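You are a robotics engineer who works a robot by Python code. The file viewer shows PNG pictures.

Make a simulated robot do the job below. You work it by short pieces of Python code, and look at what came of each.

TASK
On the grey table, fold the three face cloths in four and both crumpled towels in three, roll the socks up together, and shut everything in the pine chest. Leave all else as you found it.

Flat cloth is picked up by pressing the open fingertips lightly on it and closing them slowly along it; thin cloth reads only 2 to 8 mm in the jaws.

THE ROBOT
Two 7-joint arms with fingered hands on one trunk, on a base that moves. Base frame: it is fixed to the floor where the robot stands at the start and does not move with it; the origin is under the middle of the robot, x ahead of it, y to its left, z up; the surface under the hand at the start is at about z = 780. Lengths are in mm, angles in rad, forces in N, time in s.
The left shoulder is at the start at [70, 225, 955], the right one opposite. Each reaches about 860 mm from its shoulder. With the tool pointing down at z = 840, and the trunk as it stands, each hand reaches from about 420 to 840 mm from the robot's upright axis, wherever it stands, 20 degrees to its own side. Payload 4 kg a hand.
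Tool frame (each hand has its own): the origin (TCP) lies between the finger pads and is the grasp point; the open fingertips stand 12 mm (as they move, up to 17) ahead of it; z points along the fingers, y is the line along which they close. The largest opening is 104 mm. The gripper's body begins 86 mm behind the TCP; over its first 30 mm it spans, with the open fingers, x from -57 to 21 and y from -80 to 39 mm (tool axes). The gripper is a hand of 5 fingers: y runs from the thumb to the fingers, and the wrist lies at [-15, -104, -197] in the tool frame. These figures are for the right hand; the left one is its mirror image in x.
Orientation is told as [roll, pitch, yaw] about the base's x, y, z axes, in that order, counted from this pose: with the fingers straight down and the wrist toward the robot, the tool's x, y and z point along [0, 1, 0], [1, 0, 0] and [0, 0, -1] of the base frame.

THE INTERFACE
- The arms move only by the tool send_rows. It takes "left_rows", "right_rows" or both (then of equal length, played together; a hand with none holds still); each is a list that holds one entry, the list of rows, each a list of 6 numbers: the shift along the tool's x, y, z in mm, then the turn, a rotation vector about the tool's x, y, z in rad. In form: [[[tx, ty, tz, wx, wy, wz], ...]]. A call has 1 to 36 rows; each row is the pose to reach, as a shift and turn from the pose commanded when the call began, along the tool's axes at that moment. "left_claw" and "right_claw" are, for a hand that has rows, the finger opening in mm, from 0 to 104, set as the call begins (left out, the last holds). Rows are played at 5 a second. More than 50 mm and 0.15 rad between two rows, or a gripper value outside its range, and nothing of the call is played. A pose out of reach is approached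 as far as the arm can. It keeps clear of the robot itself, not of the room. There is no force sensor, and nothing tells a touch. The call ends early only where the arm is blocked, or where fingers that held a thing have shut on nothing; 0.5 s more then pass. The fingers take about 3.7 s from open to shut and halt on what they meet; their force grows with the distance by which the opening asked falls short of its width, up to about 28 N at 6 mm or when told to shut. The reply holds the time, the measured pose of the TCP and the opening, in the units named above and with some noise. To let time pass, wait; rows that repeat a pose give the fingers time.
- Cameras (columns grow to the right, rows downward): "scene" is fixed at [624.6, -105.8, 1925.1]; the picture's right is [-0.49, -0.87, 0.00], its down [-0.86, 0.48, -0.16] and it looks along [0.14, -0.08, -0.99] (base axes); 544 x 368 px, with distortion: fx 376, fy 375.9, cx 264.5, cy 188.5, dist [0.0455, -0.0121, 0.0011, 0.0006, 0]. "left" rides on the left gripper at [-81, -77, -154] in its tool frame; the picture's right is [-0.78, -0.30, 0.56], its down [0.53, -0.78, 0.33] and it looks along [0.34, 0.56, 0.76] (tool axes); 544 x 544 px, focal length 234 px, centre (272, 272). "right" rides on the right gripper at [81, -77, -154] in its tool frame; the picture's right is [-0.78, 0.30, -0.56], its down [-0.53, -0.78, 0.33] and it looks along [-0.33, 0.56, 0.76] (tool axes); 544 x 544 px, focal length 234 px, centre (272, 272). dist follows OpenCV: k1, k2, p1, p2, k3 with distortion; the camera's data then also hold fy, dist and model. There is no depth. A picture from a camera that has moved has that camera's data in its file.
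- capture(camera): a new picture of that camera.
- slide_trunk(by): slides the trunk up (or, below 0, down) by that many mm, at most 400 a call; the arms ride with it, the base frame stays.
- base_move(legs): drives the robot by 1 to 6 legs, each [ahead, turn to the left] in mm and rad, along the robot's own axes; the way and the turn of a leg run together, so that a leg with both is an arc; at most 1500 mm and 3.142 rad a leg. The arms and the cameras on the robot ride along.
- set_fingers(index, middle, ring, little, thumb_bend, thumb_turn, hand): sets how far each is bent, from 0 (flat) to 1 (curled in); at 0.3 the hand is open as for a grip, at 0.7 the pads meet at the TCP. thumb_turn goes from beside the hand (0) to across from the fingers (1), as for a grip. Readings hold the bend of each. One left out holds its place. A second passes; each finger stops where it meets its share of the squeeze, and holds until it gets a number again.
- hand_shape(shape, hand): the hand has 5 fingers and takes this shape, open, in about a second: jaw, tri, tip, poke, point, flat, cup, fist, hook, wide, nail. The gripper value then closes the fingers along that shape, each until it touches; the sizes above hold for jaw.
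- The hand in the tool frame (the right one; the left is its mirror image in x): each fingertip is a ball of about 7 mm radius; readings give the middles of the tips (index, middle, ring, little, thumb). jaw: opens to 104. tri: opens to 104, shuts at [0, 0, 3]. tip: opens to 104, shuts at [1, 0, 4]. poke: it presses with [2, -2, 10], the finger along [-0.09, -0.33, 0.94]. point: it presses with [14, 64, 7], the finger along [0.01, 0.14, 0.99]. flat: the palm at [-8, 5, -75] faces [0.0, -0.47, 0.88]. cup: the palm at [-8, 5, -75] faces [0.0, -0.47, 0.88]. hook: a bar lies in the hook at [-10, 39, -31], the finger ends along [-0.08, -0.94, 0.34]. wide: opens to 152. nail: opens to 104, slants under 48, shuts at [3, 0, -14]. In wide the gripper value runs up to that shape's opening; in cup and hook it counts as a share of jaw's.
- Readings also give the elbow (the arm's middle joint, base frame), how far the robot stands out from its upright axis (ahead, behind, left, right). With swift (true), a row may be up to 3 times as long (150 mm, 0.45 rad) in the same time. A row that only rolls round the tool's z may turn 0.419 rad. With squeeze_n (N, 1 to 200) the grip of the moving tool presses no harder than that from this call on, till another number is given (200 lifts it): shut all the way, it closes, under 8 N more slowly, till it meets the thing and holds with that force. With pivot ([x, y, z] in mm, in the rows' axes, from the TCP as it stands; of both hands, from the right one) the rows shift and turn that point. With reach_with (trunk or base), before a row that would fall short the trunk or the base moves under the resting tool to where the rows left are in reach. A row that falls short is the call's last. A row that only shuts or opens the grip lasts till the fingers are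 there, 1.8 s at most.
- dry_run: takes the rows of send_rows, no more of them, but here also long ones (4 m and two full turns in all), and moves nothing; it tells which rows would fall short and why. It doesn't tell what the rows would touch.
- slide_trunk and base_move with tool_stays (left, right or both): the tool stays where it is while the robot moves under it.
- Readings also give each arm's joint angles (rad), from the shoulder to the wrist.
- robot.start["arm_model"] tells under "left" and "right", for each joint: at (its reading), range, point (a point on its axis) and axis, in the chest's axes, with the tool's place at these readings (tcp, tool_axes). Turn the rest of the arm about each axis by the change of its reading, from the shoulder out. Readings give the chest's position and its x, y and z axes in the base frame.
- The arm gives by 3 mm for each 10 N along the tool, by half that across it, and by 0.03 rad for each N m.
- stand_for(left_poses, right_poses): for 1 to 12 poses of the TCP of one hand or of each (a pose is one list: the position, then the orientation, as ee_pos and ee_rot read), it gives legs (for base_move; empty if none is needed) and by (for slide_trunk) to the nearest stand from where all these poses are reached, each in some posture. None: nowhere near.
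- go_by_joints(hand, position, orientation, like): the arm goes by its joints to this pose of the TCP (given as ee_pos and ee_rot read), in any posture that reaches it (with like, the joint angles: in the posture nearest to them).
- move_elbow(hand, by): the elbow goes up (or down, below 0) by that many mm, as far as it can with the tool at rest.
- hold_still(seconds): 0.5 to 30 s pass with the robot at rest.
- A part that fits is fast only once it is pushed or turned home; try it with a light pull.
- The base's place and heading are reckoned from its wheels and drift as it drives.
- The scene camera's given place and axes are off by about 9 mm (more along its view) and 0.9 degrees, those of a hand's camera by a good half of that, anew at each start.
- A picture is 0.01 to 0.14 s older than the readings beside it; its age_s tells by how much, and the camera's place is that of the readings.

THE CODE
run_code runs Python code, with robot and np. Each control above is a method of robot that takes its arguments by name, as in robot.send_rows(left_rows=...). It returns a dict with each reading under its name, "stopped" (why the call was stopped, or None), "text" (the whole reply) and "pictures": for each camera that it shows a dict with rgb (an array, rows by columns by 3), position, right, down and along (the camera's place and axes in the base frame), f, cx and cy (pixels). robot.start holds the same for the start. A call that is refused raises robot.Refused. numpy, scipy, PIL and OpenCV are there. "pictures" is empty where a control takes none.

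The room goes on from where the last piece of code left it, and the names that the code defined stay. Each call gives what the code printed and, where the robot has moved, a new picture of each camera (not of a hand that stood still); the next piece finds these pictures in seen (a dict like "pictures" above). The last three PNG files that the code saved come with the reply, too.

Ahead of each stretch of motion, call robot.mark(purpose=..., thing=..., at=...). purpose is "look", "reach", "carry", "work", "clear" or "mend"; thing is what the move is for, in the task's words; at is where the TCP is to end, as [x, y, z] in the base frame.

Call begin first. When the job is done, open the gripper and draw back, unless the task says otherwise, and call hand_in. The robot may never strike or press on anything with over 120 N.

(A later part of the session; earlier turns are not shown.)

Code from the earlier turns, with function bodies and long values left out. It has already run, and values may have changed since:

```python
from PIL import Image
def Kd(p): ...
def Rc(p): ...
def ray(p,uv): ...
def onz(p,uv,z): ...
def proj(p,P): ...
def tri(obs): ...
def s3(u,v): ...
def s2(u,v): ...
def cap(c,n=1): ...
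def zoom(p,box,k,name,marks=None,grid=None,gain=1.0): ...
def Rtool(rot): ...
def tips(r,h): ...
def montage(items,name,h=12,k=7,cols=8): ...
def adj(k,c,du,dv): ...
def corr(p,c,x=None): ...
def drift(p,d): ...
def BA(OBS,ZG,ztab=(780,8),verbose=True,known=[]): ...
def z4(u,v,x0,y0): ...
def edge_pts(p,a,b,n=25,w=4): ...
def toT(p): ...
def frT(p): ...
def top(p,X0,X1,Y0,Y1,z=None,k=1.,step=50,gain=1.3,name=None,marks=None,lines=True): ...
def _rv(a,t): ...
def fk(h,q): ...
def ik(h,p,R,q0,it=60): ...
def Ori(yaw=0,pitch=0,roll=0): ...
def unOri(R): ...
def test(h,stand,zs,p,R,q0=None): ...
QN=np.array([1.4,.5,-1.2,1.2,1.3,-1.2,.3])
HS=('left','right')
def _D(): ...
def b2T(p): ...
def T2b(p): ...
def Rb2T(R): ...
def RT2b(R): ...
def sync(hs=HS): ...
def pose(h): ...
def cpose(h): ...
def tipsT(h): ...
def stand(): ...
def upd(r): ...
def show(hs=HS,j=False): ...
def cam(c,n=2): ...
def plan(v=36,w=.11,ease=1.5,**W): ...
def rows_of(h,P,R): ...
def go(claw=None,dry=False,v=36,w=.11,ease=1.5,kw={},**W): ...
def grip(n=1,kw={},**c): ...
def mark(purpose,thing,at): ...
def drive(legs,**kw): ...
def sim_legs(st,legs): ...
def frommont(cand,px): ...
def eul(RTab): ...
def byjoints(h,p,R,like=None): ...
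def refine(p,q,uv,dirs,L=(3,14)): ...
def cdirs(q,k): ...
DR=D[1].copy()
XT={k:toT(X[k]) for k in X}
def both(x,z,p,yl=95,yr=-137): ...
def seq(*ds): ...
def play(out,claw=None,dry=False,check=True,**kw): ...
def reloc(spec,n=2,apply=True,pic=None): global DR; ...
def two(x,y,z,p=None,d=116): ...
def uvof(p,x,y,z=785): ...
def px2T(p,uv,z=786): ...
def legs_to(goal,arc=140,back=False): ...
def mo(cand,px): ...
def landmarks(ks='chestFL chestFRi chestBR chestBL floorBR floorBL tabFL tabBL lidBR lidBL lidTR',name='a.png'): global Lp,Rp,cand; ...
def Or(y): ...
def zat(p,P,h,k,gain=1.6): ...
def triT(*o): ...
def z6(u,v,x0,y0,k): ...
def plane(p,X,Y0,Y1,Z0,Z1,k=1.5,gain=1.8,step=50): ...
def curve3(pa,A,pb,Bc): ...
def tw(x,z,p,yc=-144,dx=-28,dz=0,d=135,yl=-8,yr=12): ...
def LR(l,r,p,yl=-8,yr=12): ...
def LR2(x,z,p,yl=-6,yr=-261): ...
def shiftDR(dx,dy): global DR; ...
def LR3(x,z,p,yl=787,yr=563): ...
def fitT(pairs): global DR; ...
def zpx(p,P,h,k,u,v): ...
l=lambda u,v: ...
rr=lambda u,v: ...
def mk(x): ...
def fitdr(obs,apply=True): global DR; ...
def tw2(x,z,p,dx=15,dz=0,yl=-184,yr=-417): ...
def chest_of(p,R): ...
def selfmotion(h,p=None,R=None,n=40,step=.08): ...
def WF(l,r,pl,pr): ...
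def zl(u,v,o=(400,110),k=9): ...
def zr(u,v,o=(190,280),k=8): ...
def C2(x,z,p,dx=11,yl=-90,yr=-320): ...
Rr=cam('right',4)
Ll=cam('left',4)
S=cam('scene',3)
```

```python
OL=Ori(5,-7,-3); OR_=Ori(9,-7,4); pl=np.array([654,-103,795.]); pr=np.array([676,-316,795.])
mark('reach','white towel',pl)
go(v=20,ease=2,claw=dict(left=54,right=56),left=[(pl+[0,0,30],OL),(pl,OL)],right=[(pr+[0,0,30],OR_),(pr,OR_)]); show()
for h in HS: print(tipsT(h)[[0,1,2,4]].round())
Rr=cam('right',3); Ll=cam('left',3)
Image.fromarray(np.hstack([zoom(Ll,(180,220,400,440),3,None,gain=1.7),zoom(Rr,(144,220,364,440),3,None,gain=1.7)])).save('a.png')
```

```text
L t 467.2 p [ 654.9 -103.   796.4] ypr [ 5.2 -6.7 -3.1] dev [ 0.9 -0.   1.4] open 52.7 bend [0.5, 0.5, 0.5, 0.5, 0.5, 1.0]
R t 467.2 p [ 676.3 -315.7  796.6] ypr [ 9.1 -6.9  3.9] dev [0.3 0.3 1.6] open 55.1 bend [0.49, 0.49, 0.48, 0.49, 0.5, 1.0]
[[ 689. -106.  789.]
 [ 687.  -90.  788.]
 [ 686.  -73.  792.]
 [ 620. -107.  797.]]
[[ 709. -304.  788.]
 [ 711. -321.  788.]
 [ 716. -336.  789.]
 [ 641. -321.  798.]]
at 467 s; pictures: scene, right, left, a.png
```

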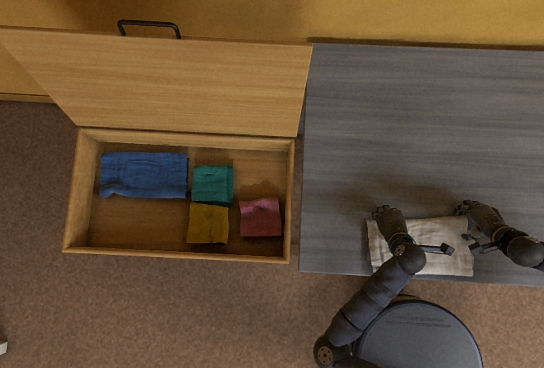

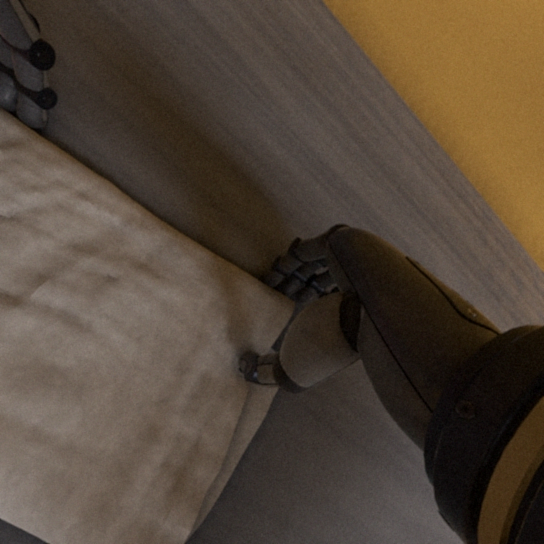

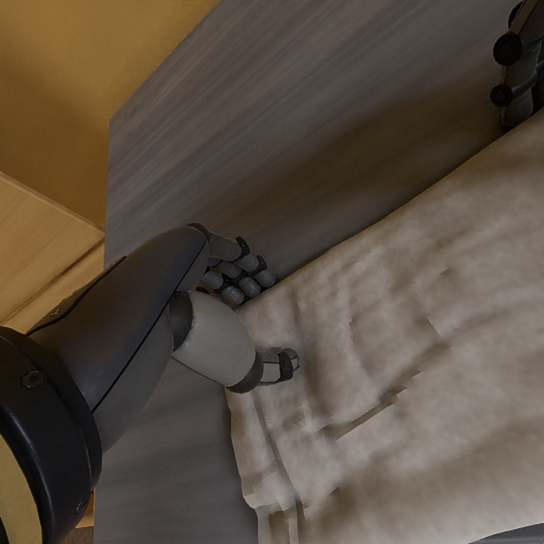

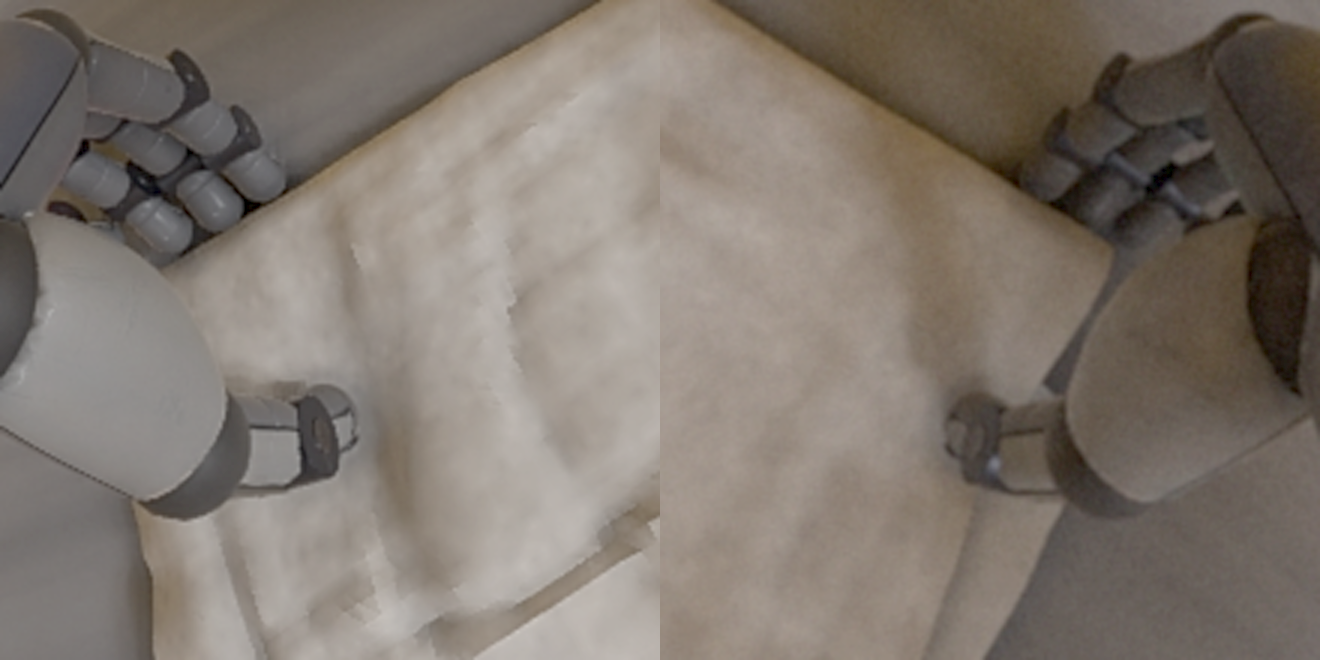

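```python
mark('carry','white towel',(665,-103,965))
grip(n=3,left=0,right=0); show()
go(v=24,ease=2,left=[((652,-103,850),Ori(3,-4,-2)),((660,-103,970),Ori(0,4,0))],right=[((668,-316,850),Ori(8,-4,4)),((660,-317,970),Ori(6,4,5))]); show(j=True)
Rr=cam('right',3); Ll=cam('left',3)
Image.fromarray(np.hstack([zoom(Ll,(200,150,544,494),2,None,gain=1.7),zoom(Rr,(0,150,344,494),2,None,gain=1.7)])).save('a.png')
```

```text
L t 470.7 p [ 654.6 -104.   797.9] ypr [ 5.1 -7.  -3.2] dev [ 0.6 -1.   2.9] open 0.0 bend [0.7, 0.71, 0.71, 0.72, 0.65, 1.0]
R t 470.7 p [ 675.5 -315.1  796.8] ypr [ 9.1 -7.   4.1] dev [-0.5  0.9  1.8] open 0.0 bend [0.7, 0.71, 0.72, 0.72, 0.63, 1.0]
L t 473.2 p [ 661. -103.  969.] ypr [-0.   3.7 -0.2] dev [ 1.  0. -1.] open 0.0 bend [0.7, 0.71, 0.71, 0.72, 0.66, 1.0] q [0.923, 0.918, -0.482, 2.042, 0.915, -1.684, 0.665]
R t 473.2 p [ 660.8 -316.9  969. ] ypr [6.1 3.5 4.8] dev [ 0.8  0.1 -1. ] open 0.0 bend [0.7, 0.7, 0.72, 0.72, 0.64, 1.0] q [1.641, 0.213, -1.433, 1.731, 0.977, -1.513, 1.415]
at 474 s; pictures: scene, right, left, a.png
```

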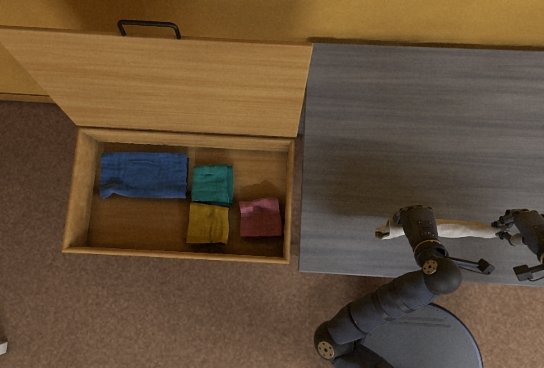

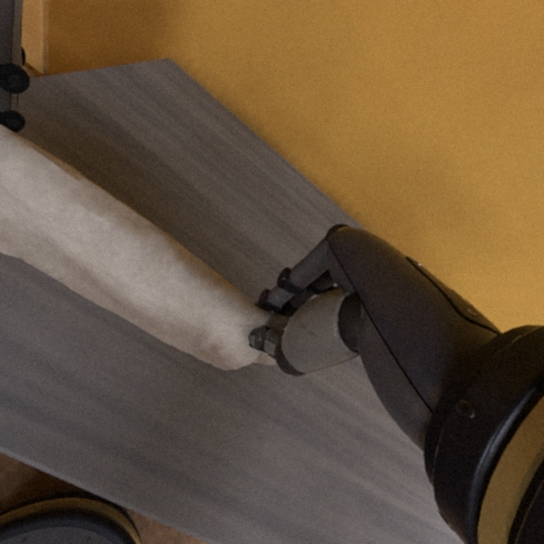

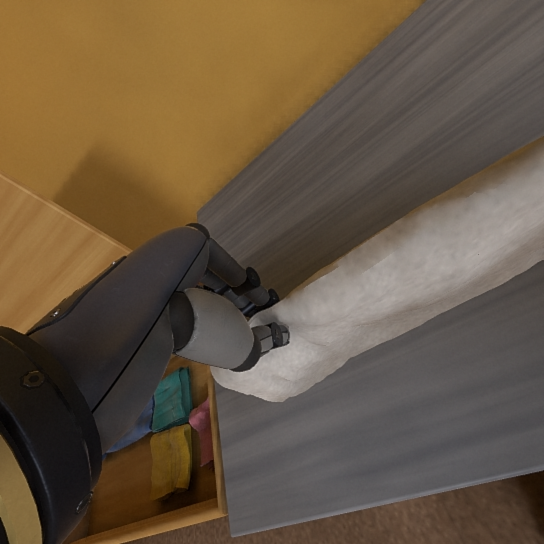

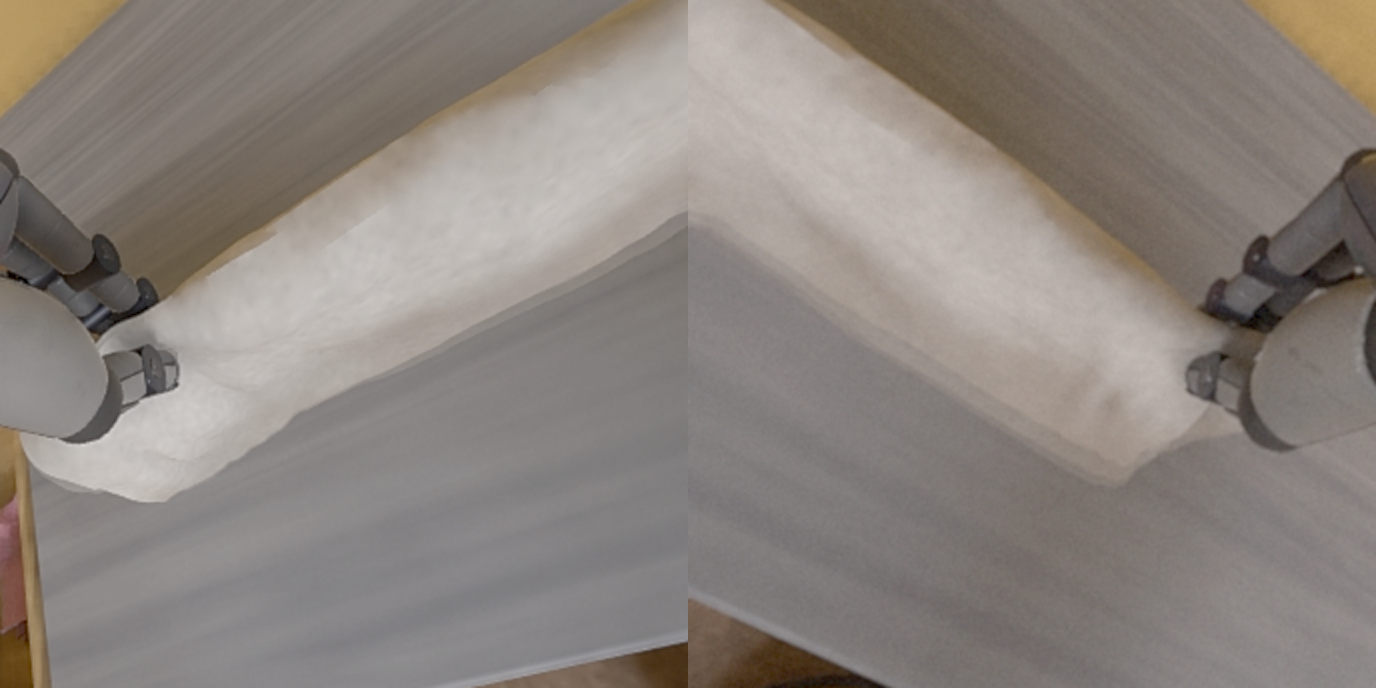

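```python
def LR4(x,z,p,yl=778,yr=564): return dict(left=((x,yl,z),Ori(0,p,0)),right=((x,yr,z),Ori(6,p,5)))
for st in ((170,490,0),(170,560,0),(200,490,0)):
  for zs in (1088,1010):
    out=[]
    for w in (LR4(880,830,15),LR4(868,785,15),LR4(822,742,18),LR4(750,688,25)):
        for h in w:
            q,e,mg,Pp=test(h,st,zs,*w[h],QN); out.append((h[0],round(e),round(mg,2)))
    print(st,zs,out)
S=cam('scene',4); top(S,520,930,180,880,z=655,k=1.5,step=50,gain=1.8,name='a.png')
```

```text
(170, 490, 0) 1088 [('l', 0, np.float64(1.05)), ('r', 0, np.float64(0.46)), ('l', 0, np.float64(1.05)), ('r', 0, np.float64(0.46)), ('l', 0, np.float64(0.89)), ('r', 0, np.float64(0.51)), ('l', 0, np.float64(0.73)), ('r', 0, np.float64(0.55))]
(170, 490, 0) 1010 [('l', 0, np.float64(1.0)), ('r', 0, np.float64(0.49)), ('l', 0, np.float64(0.97)), ('r', 0, np.float64(0.5)), ('l', 0, np.float64(0.77)), ('r', 0, np.float64(0.55)), ('l', 0, np.float64(0.55)), ('r', 0, np.float64(0.58))]
(170, 560, 0) 1088 [('l', 0, np.float64(1.02)), ('r', 0, np.float64(0.65)), ('l', 0, np.float64(1.02)), ('r', 0, np.float64(0.65)), ('l', 0, np.float64(0.86)), ('r', 0, np.float64(0.7)), ('l', 0, np.float64(0.7)), ('r', 0, np.float64(0.73))]
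(170, 560, 0) 1010 [('l', 0, np.float64(0.91)), ('r', 0, np.float64(0.67)), ('l', 0, np.float64(0.94)), ('r', 0, np.float64(0.68)), ('l', 0, np.float64(0.74)), ('r', 0, np.float64(0.74)), ('l', 0, np.float64(0.52)), ('r', 0, np.float64(0.7))]
(200, 490, 0) 1088 [('l', 0, np.float64(0.91)), ('r', 0, np.float64(0.51)), ('l', 0, np.float64(0.91)), ('r', 0, np.float64(0.51)), ('l', 0, np.float64(0.77)), ('r', 0, np.float64(0.55)), ('l', 0, np.float64(0.63)), ('r', 0, np.float64(0.56))]
(200, 490, 0) 1010 [('l', 0, np.float64(0.87)), ('r', 0, np.float64(0.53)), ('l', 0, np.float64(0.83)), ('r', 0, np.float64(0.54)), ('l', 0, np.float64(0.65)), ('r', 0, np.float64(0.58)), ('l', 0, np.float64(0.45)), ('r', 0, np.float64(0.58))]
at 475 s; pictures: a.png
```

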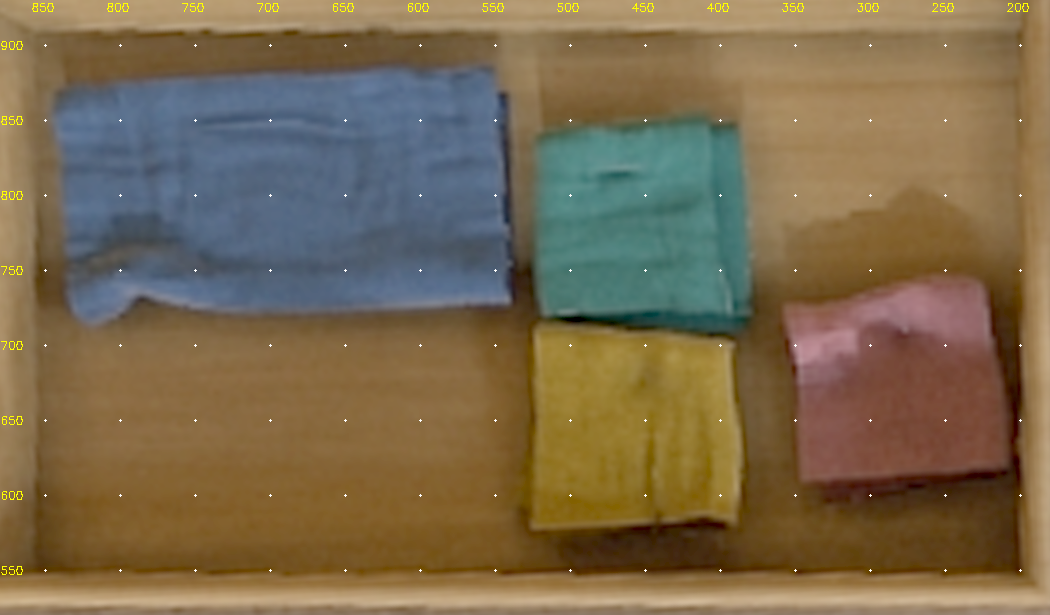

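```python
lg=legs_to(np.array([175,495,0.]),arc=130); print(np.round(lg), sim_legs(stand(),lg[:2]))
mark('carry','white towel',(715,785,970))
drive(lg); show(); landmarks()
```

```text
[[  0.  92.]
 [805.   0.]
 [130. -92.]] [ 93.9 411.3  91.8]
stand [151.8 484.6   0.6]
L t 487.2 p [694.3 779.9 969.2] ypr [0.5 4.  0. ] dev [0. 0. 0.] open 0.0 bend [0.69, 0.7, 0.71, 0.72, 0.67, 1.0]
R t 487.2 p [696.3 566.4 968.8] ypr [6.7 3.9 4.7] dev [0. 0. 0.] open 0.0 bend [0.68, 0.71, 0.72, 0.72, 0.65, 1.0]
at 487 s; pictures: scene, right, left, a.png
```

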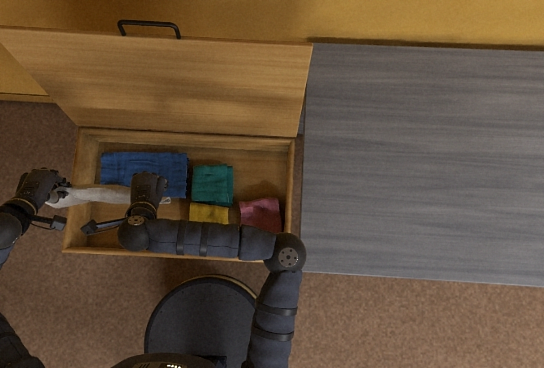

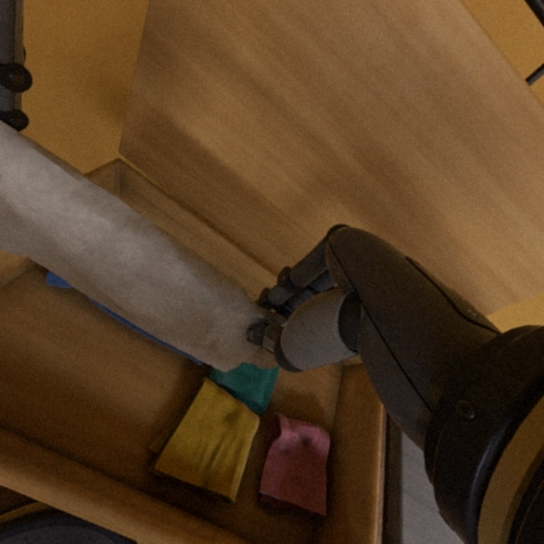

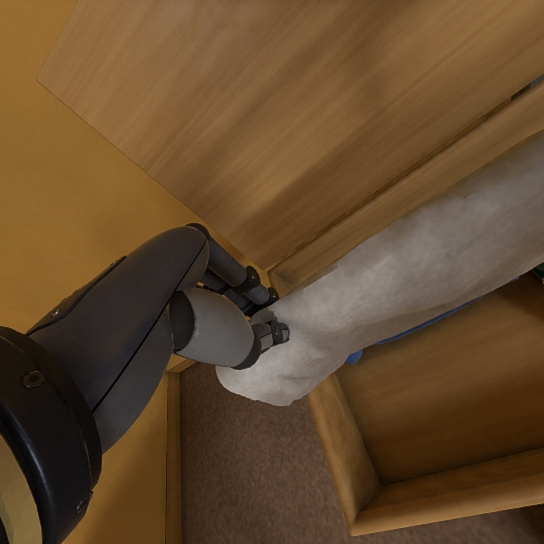

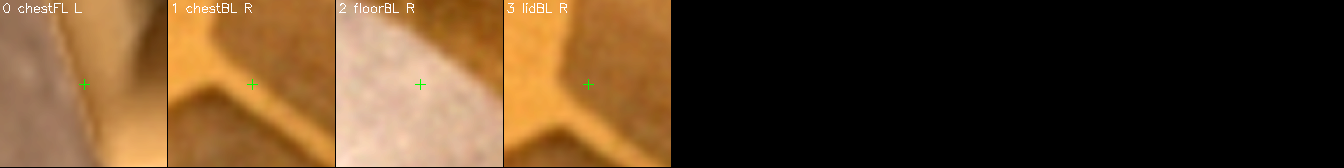

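```python
Lp=corr(cap('left',4),'left');Rp=corr(cap('right',4),'right')
a=zoom(Lp,(320,470,420,544),7,None,grid=20,gain=1.5); b=zoom(Lp,(230,240,330,314),7,None,grid=20,gain=1.5)
c=zoom(Rp,(70,125,170,199),7,None,grid=20,gain=1.5); d=zoom(Rp,(310,335,410,409),7,None,grid=20,gain=1.5)
Image.fromarray(np.vstack([np.hstack([a,b]),np.hstack([c,d])])).save('a.png')
for k in XT:
    if k[:3] in ('che','flo','lid','tab'): print(k,proj(drift(Lp,DR),frT(XT[k])).round(),proj(drift(Rp,DR),frT(XT[k])).round())
```

```text
chestBL [267. 268.] [124. 157.]
chestBR [718. -49.] [385. 354.]
chestFL [347. 523.] [-278.  347.]
chestFRi [3048. -111.] [364. 601.]
floorBL [299. 290.] [119. 206.]
floorBR [655.  67.] [343. 363.]
lidBL [263. 267.] [122. 152.]
lidBR [719. -59.] [388. 352.]
lidTR [ 1866. -3312.] [645. 241.]
tabBL [514. -70.] [402. 268.]
tabFL [-10000. -10000.] [403. 670.]
at 490 s; pictures: a.png
```

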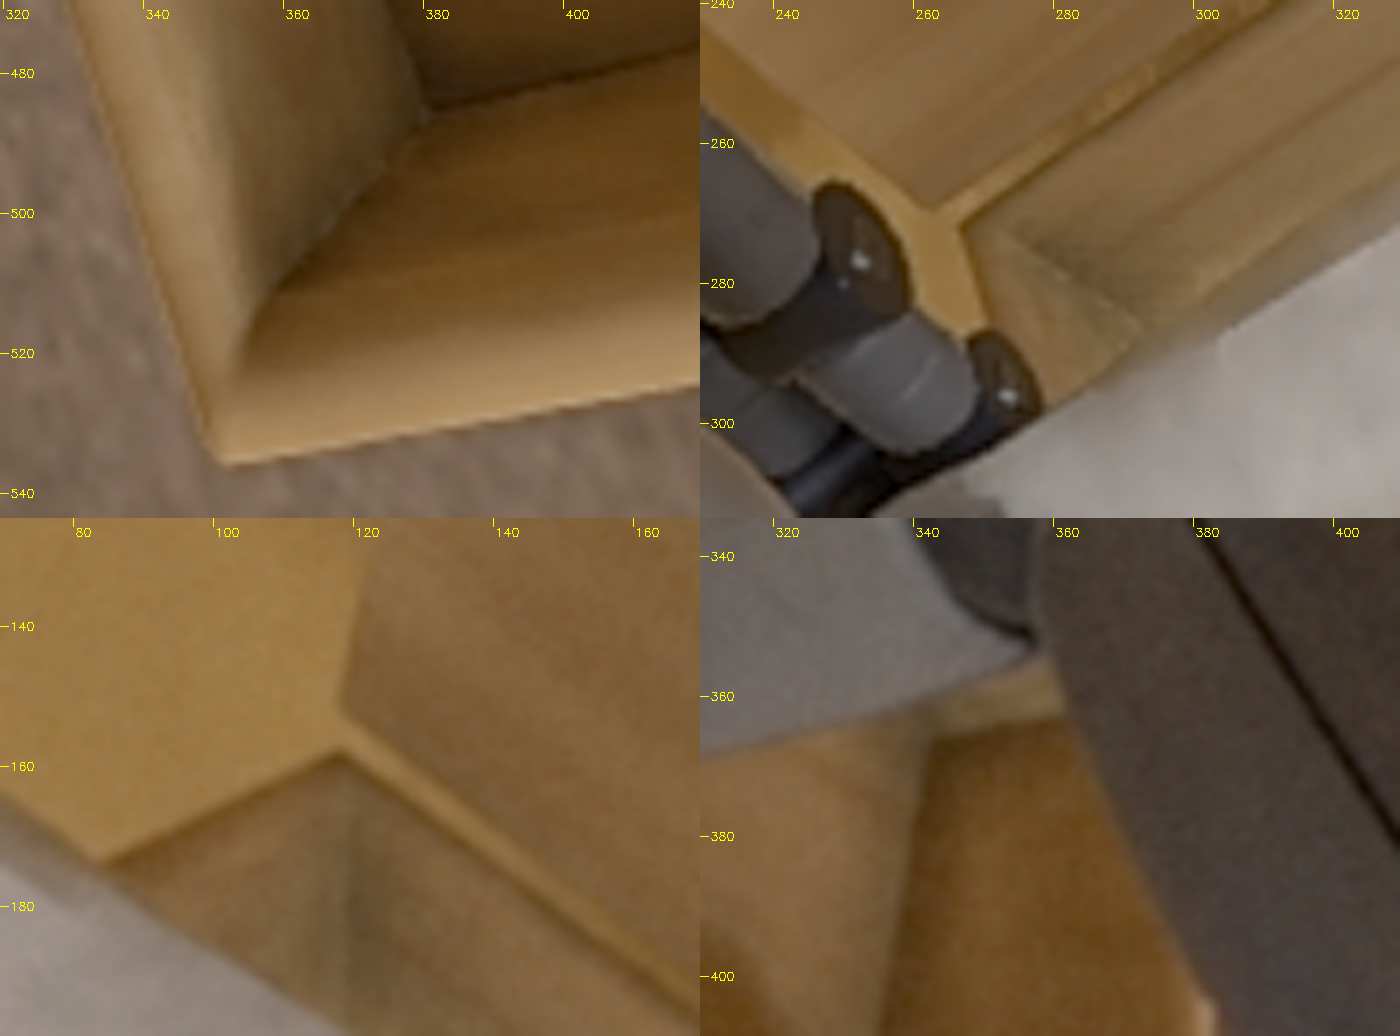

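```python
def zz(u,v,o,k=7): return np.array([o[0]+u/k-.5,o[1]+v/k-.5])
obs=[(Lp,XT['chestFL'],zz(222,466,(320,470))),(Lp,XT['chestBL'],zz(958-700,228,(230,240))),(Lp,XT['lidBL'],zz(931-700,210,(230,240))),
(Rp,XT['chestBL'],zz(342,750-518,(70,125))),(Rp,XT['lidBL'],zz(338,708-518,(70,125))),(Rp,XT['floorBR'],zz(932-700,738-518,(310,335)))]
fitdr(obs); sync(); show(); print(stand())
S=cam('scene',3); top(S,520,930,400,900,z=900,k=1.5,step=50,gain=1.5,name='a.png')
Ll=cam('left',2); Rr=cam('right',2)
for uv in ((217,372),(288,405),(265,400)): print('L',px2T(Ll,uv,900),px2T(Ll,uv,820))
for uv in ((226,370),(276,365)): print('R',px2T(Rr,uv,900),px2T(Rr,uv,820))
W1=seq(LR4(835,905,12),LR4(878,822,15),LR4(870,785,15),LR4(826,742,18),LR4(780,705,22),LR4(752,686,25))
go(dry=True,v=18,ease=2.5,**W1)
```

```text
drift [ 20.5 -20.7   8.7] -> [ 27.1 -23.4   5.1] res [-0.4 -0.7  1.3 -0.3  0.5  1.6 -0.   1.2 -1.2  1.2 -0.9 -0.6]
L t 487.2 p [704.2 778.8 969.2] ypr [0.3 4.  0. ] dev [0. 0. 0.] open 0.0 bend [0.69, 0.7, 0.71, 0.72, 0.67, 1.0]
R t 487.2 p [705.5 565.3 968.8] ypr [6.4 3.9 4.7] dev [0. 0. 0.] open 0.0 bend [0.68, 0.71, 0.72, 0.72, 0.65, 1.0]
[160.6 485.5   0.4]
L [716.6 912.  900. ] [753.7 991.6 820. ]
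L [653.  827.1 900. ] [666.4 875.  820. ]
L [665.3 851.4 900. ] [683.2 908.4 820. ]
R [675.3 556.4 900. ] [697.5 534.1 820. ]
R [705.5 510.  900. ] [738.5 471.1 820. ]
dry 27 rows: every row is in reach
at 490 s; pictures: scene, a.png
```

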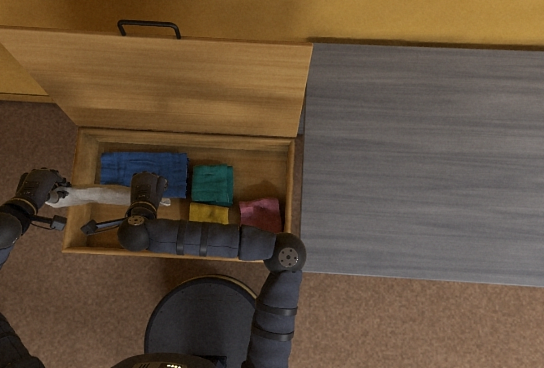

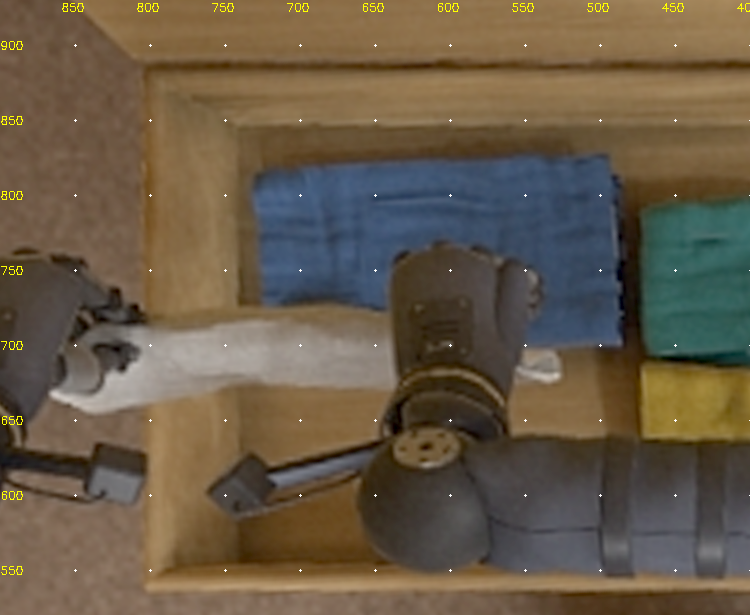

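```python
mark('carry','white towel',(752,776,686))
Y_=dict(yl=776,yr=562)
W1=seq(LR4(835,905,12,**Y_),LR4(878,822,15,**Y_),LR4(872,785,15,**Y_),LR4(828,742,18,**Y_),LR4(785,708,22,**Y_),LR4(760,692,25,**Y_))
go(v=18,ease=2.5,**W1); show()
Ln=cam('left',2);Rn=cam('right',2);Sn=cam('scene',3)
Image.fromarray(np.hstack([top(p,660,920,490,880,k=1.35,z=668,gain=2.0) for p in (Sn,Ln,Rn)])).save('a.png')
```

```text
L t 495.7 p [759.4 776.  692.4] ypr [-0.1 25.  -0. ] dev [-0.6 -0.   0.4] open 0.0 bend [0.68, 0.7, 0.71, 0.72, 0.67, 1.0]
R t 495.7 p [759.4 561.8 692.4] ypr [ 5.8 25.   5.2] dev [-0.6 -0.2  0.4] open 0.0 bend [0.68, 0.7, 0.72, 0.72, 0.65, 1.0]
at 496 s; pictures: scene, right, left, a.png
```

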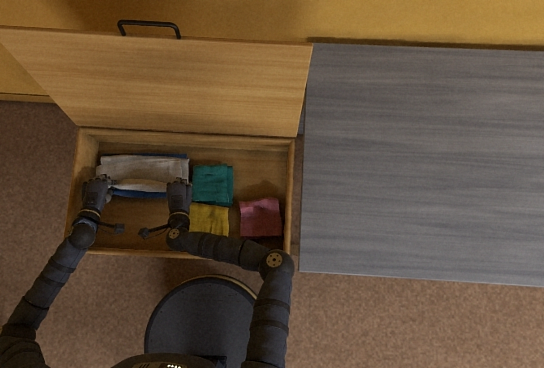

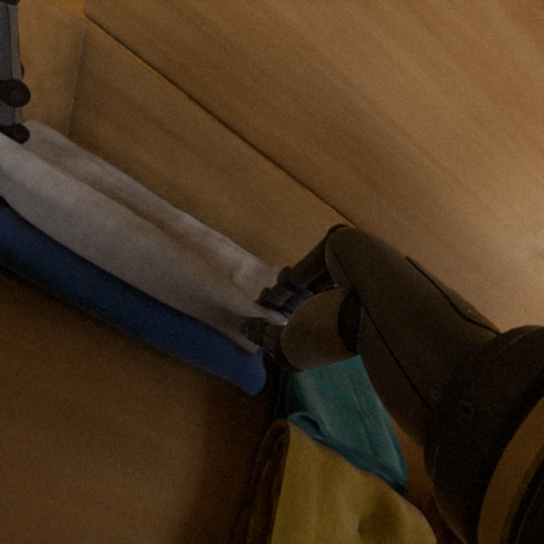

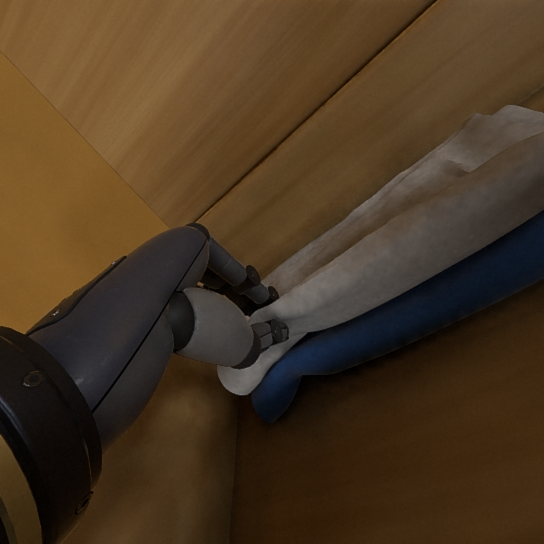

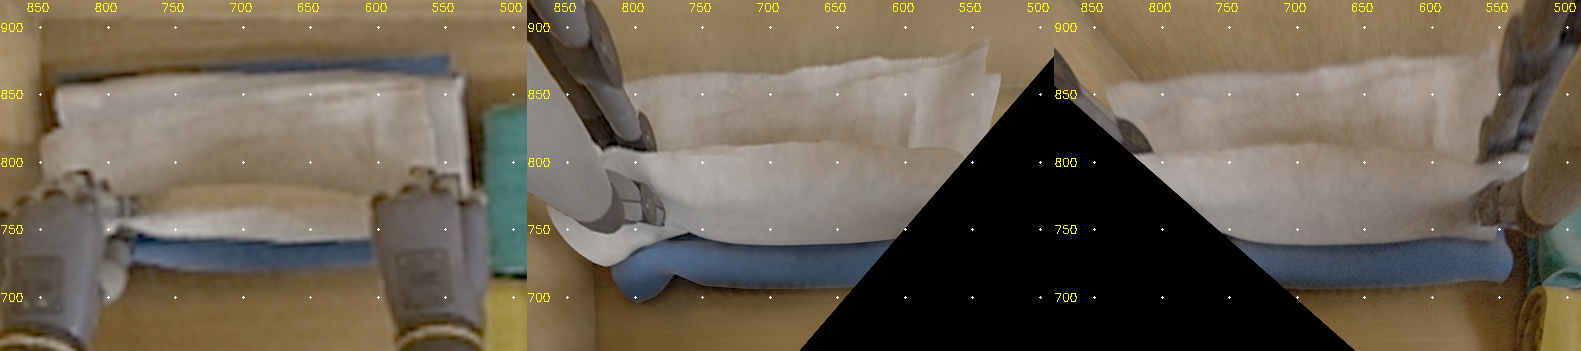

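```python
mark('clear','white towel',(680,776,900))
grip(n=2,left=40,right=40)
go(v=22,ease=2,left=[((738,776,704),Ori(0,24,0)),((708,776,735),Ori(0,18,0)),((690,770,810),None),((675,750,900),Ori(0,5,-3))],right=[((738,562,704),Ori(6,24,5)),((708,562,735),Ori(6,18,5)),((690,545,810),None),((675,450,900),Ori(6,5,5))]); show()
Ln=cam('left',3);Rn=cam('right',4);Sn=cam('scene',4)
Image.fromarray(np.hstack([top(p,660,920,490,880,k=1.35,z=668,gain=2.0) for p in (Sn,Ln,Rn)])).save('a.png')
Image.fromarray(np.hstack([zat(Rn,[790,650,665],90,4,2.2),zat(Ln,[790,700,665],90,4,2.2)])).save('b.png')
```

```text
L t 500.4 p [674.4 750.1 900.5] ypr [ 0.  5. -3.] dev [-0.6  0.1  0.5] open 40.8 bend [0.55, 0.54, 0.55, 0.54, 0.54, 1.0]
R t 500.4 p [674.9 449.8 900. ] ypr [5.9 5.2 5.2] dev [-0.1 -0.2  0. ] open 40.5 bend [0.55, 0.55, 0.55, 0.55, 0.54, 1.0]
at 500 s; pictures: scene, right, left, a.png, b.png
```

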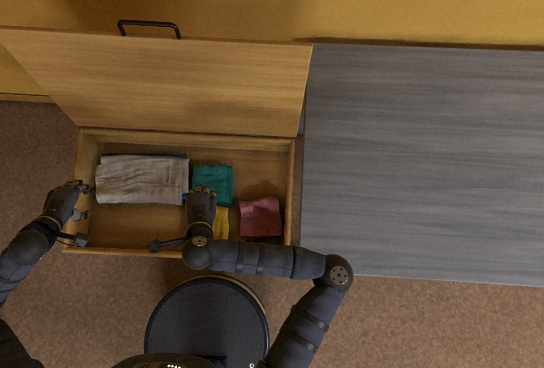

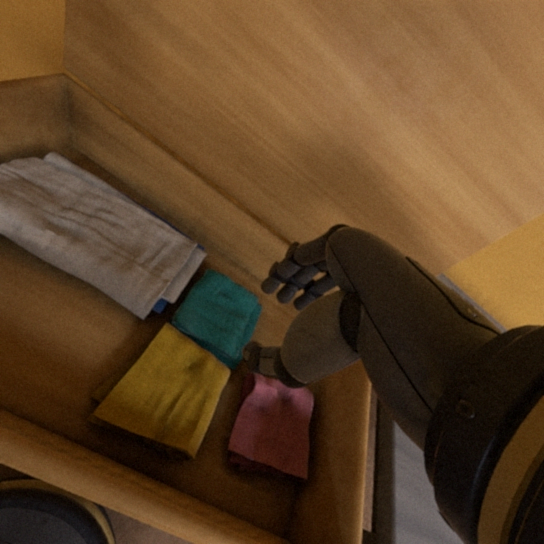

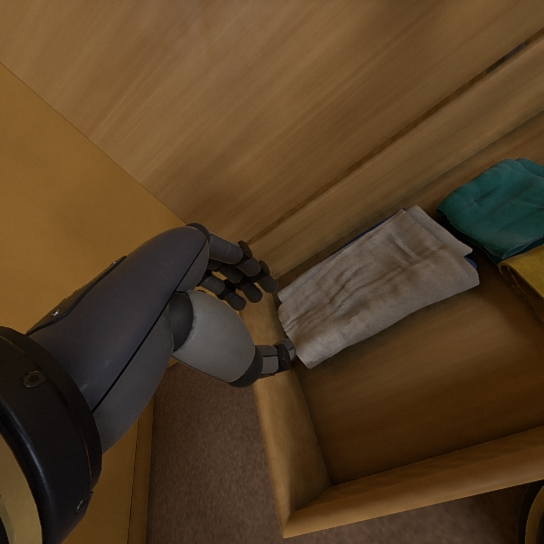

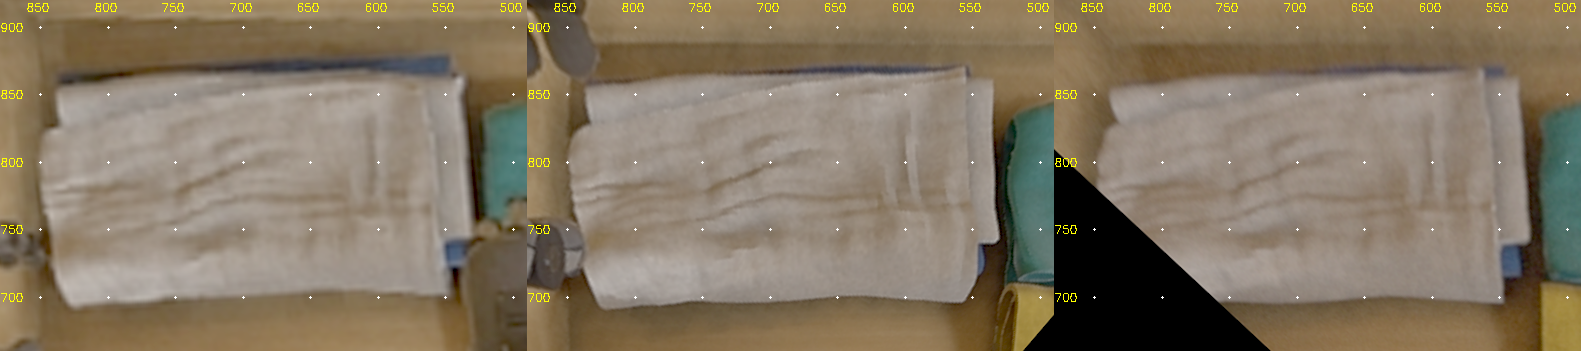

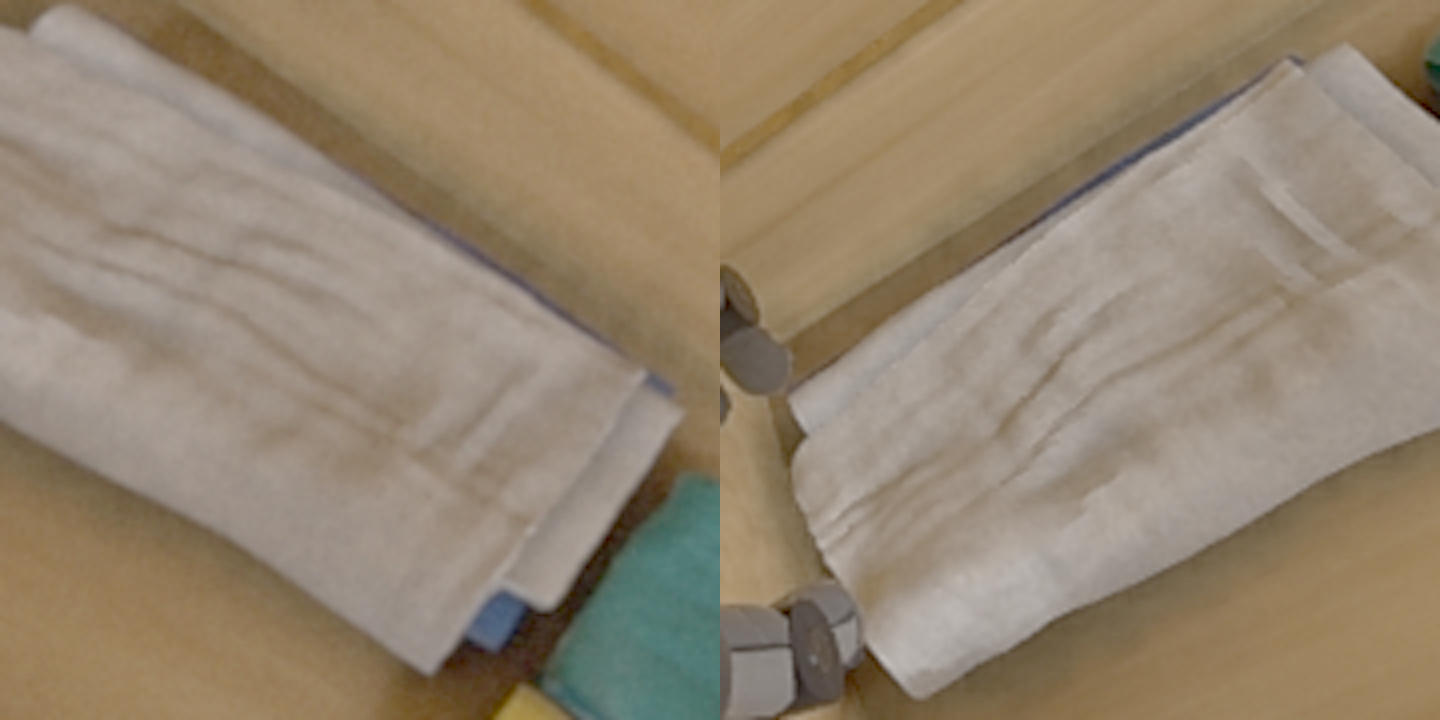

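```python
Rn=cam('right',8); Ln=cam('left',6); Sn=cam('scene',8)
zoom(Rn,(140,250,340,490),4,'a.png',gain=2.2,grid=20)
zoom(Sn,(100,5,320,265),4,'b.png',gain=1.5,grid=20)
print(stand())
```

```text
[160.6 485.5   0.4]
at 500 s; pictures: a.png, b.png
```

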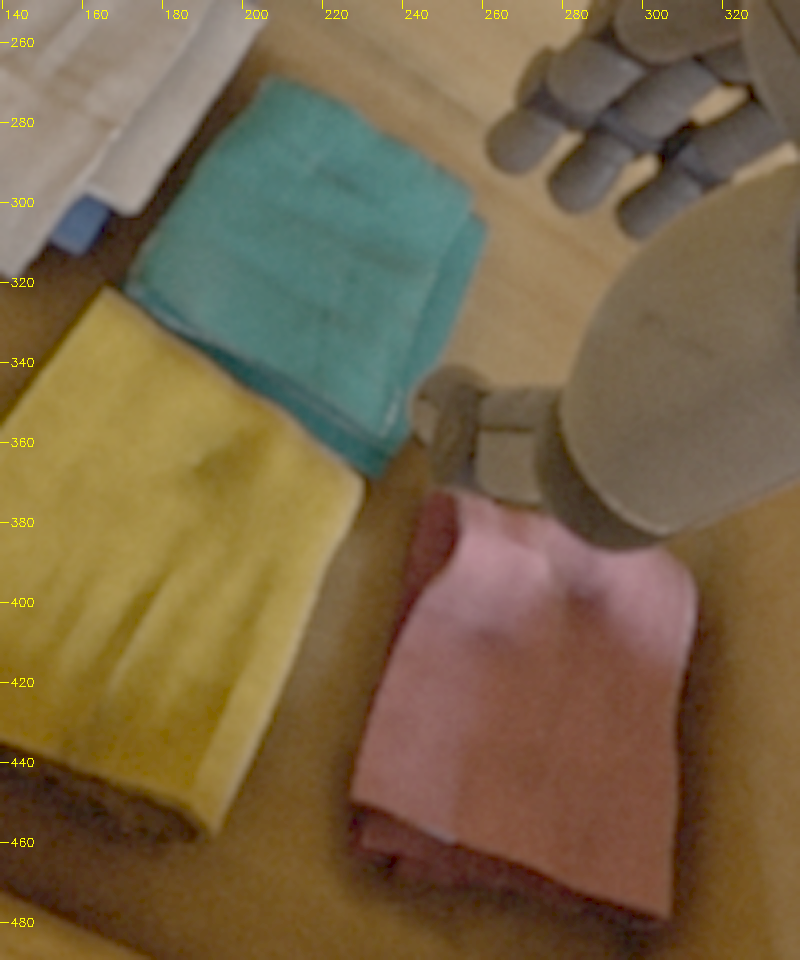

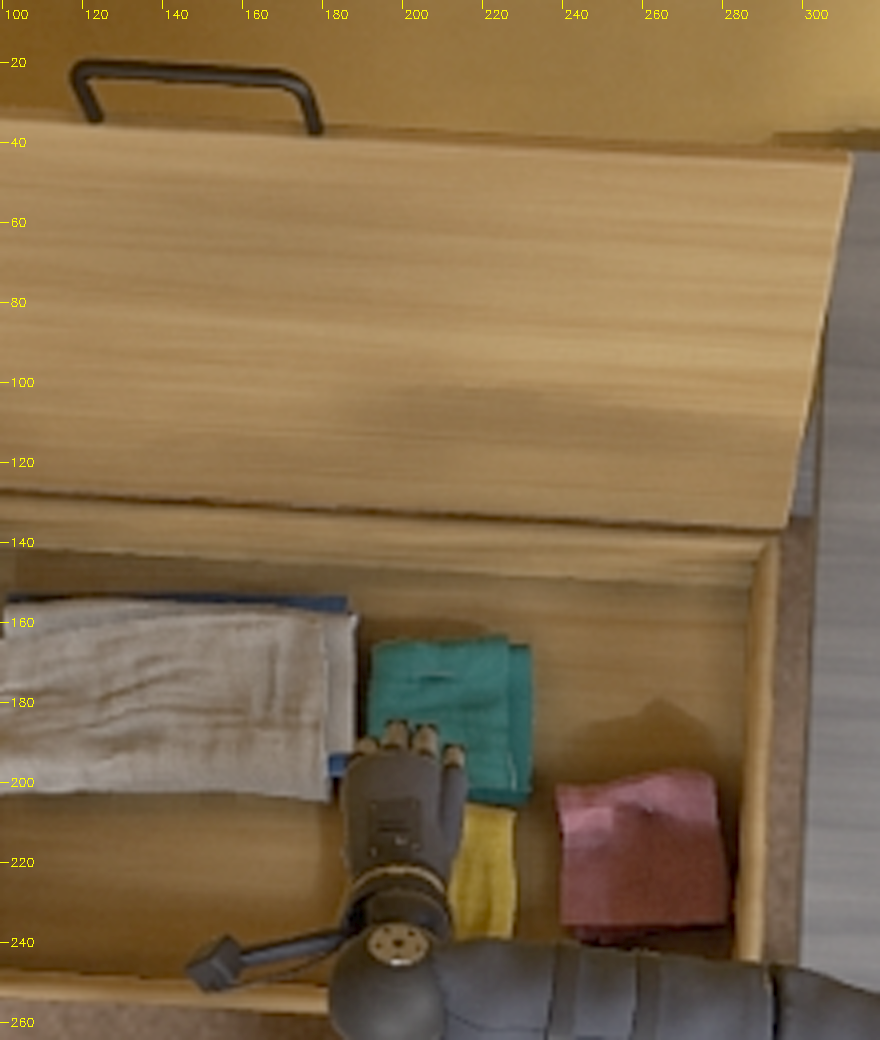

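```python
def zb(u,v): return zz(u,v,(100,5),4)
def za(u,v): return zz(u,v,(140,250),4)
print('loop top left',triT((Rn,za(432,490)),(Sn,zb(556,785))))
print('near left',triT((Rn,za(352,798)),(Sn,zb(562,924))))
print('near right',triT((Rn,za(670,918)),(Sn,zb(729,923))))
print('far right',triT((Rn,za(697,590)),(Sn,zb(716,778))))
print('kink',triT((Rn,za(580,590)),(Sn,zb(660,805))))
print('kink left',triT((Rn,za(452,560)),(Sn,zb(562,815))))
print('yellow far right',triT((Rn,za(363,485)),(Sn,zb(515,810))))
print('green far right',triT((Rn,za(470,188)),(Sn,zb(508,635))))
zoom(Sn,(225,170,295,250),12,'b.png',gain=1.6,grid=10)
```

```text
loop top left (array([723.1, 356.4, 643.5]), [3.7, 1.8])
near left (array([607.6, 344.6, 664.4]), [2.0, 0.7])
near right (array([617.7, 205.6, 670.1]), [0.4, 0.1])
far right (array([736.9, 221.2, 664.2]), [1.7, 0.9])
kink (array([715. , 268.1, 642.8]), [0.8, 0.4])
kink left (array([694. , 347.6, 674.1]), [4.5, 2.0])
yellow far right (array([701.3, 389.9, 660.6]), [1.6, 0.7])
green far right (array([853.6, 406.2, 659.4]), [1.0, 0.6])
at 500 s; pictures: b.png
```

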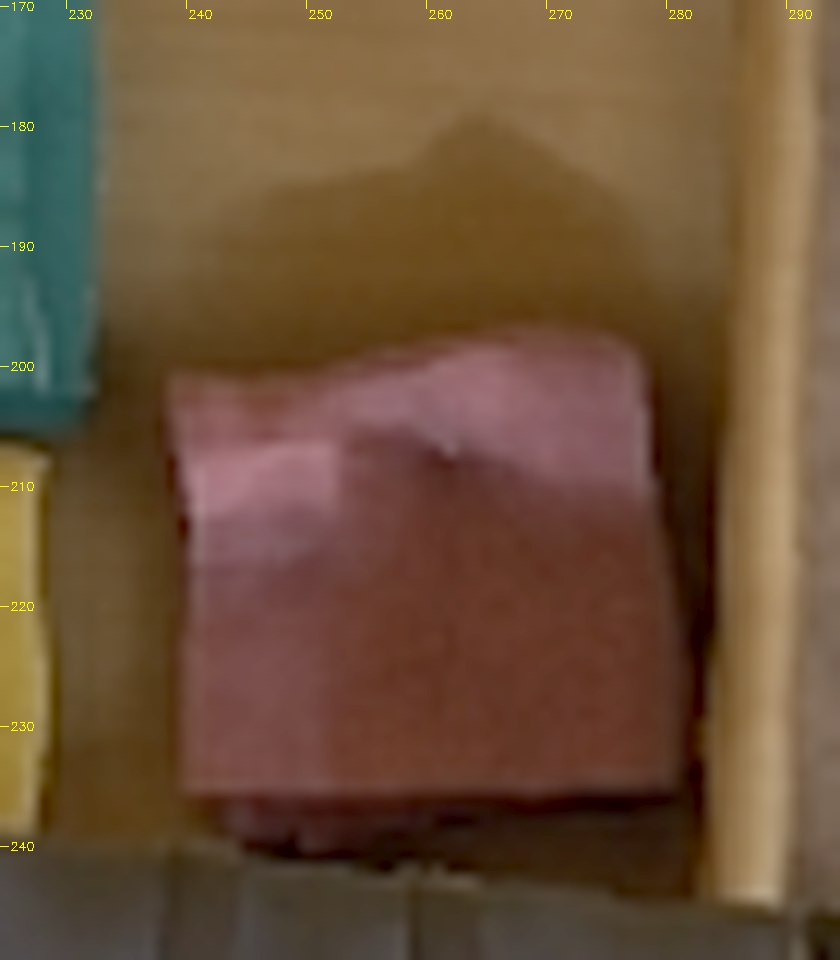

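```python
mark('work','pink face cloth',(748,290,668))
O=Ori(6,8,3)
go(v=28,ease=2,claw=dict(right=0),right=[((682,330,800),None),((688,292,715),O),((698,290,682),O)])
go(v=12,ease=1,right=[((722,290,676),O),((745,290,666),O)]); show()
mark('clear','pink face cloth',(660,330,930))
go(v=30,ease=2,claw=dict(right=40),right=[((742,292,710),O),((700,310,820),None),((660,330,930),Ori(6,5,5))],left=[((672,735,905),None),((666,700,918),None),((660,665,930),Ori(0,5,-3))]); show()
Rn=cam('right',4);Sn=cam('scene',6)
zoom(Sn,(180,150,300,255),7,'b.png',gain=1.6); zat(Rn,[680,300,655],110,4,2.2)
Image.fromarray(zat(Rn,[680,300,655],110,4,2.2)).save('a.png')
```

```text
L t 505.1 p [674.4 750.1 900.3] ypr [ 0.  5. -3.] dev [-0.6  0.1  0.3] open 40.8 bend [0.55, 0.54, 0.55, 0.54, 0.54, 1.0]
R t 505.1 p [744.7 290.3 666.2] ypr [5.8 8.  3.2] dev [-0.3  0.3  0.2] open 0.0 bend [0.7, 0.71, 0.72, 0.72, 0.74, 1.0]
L t 508.1 p [659.5 665.2 930. ] ypr [ 0.  5. -3.] dev [-0.5  0.2  0. ] open 40.8 bend [0.55, 0.54, 0.55, 0.54, 0.54, 1.0]
R t 508.1 p [659.4 329.7 930.4] ypr [5.9 5.1 4.8] dev [-0.6 -0.3  0.4] open 41.1 bend [0.55, 0.54, 0.54, 0.55, 0.53, 1.0]
at 508 s; pictures: scene, right, left, b.png, a.png
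```

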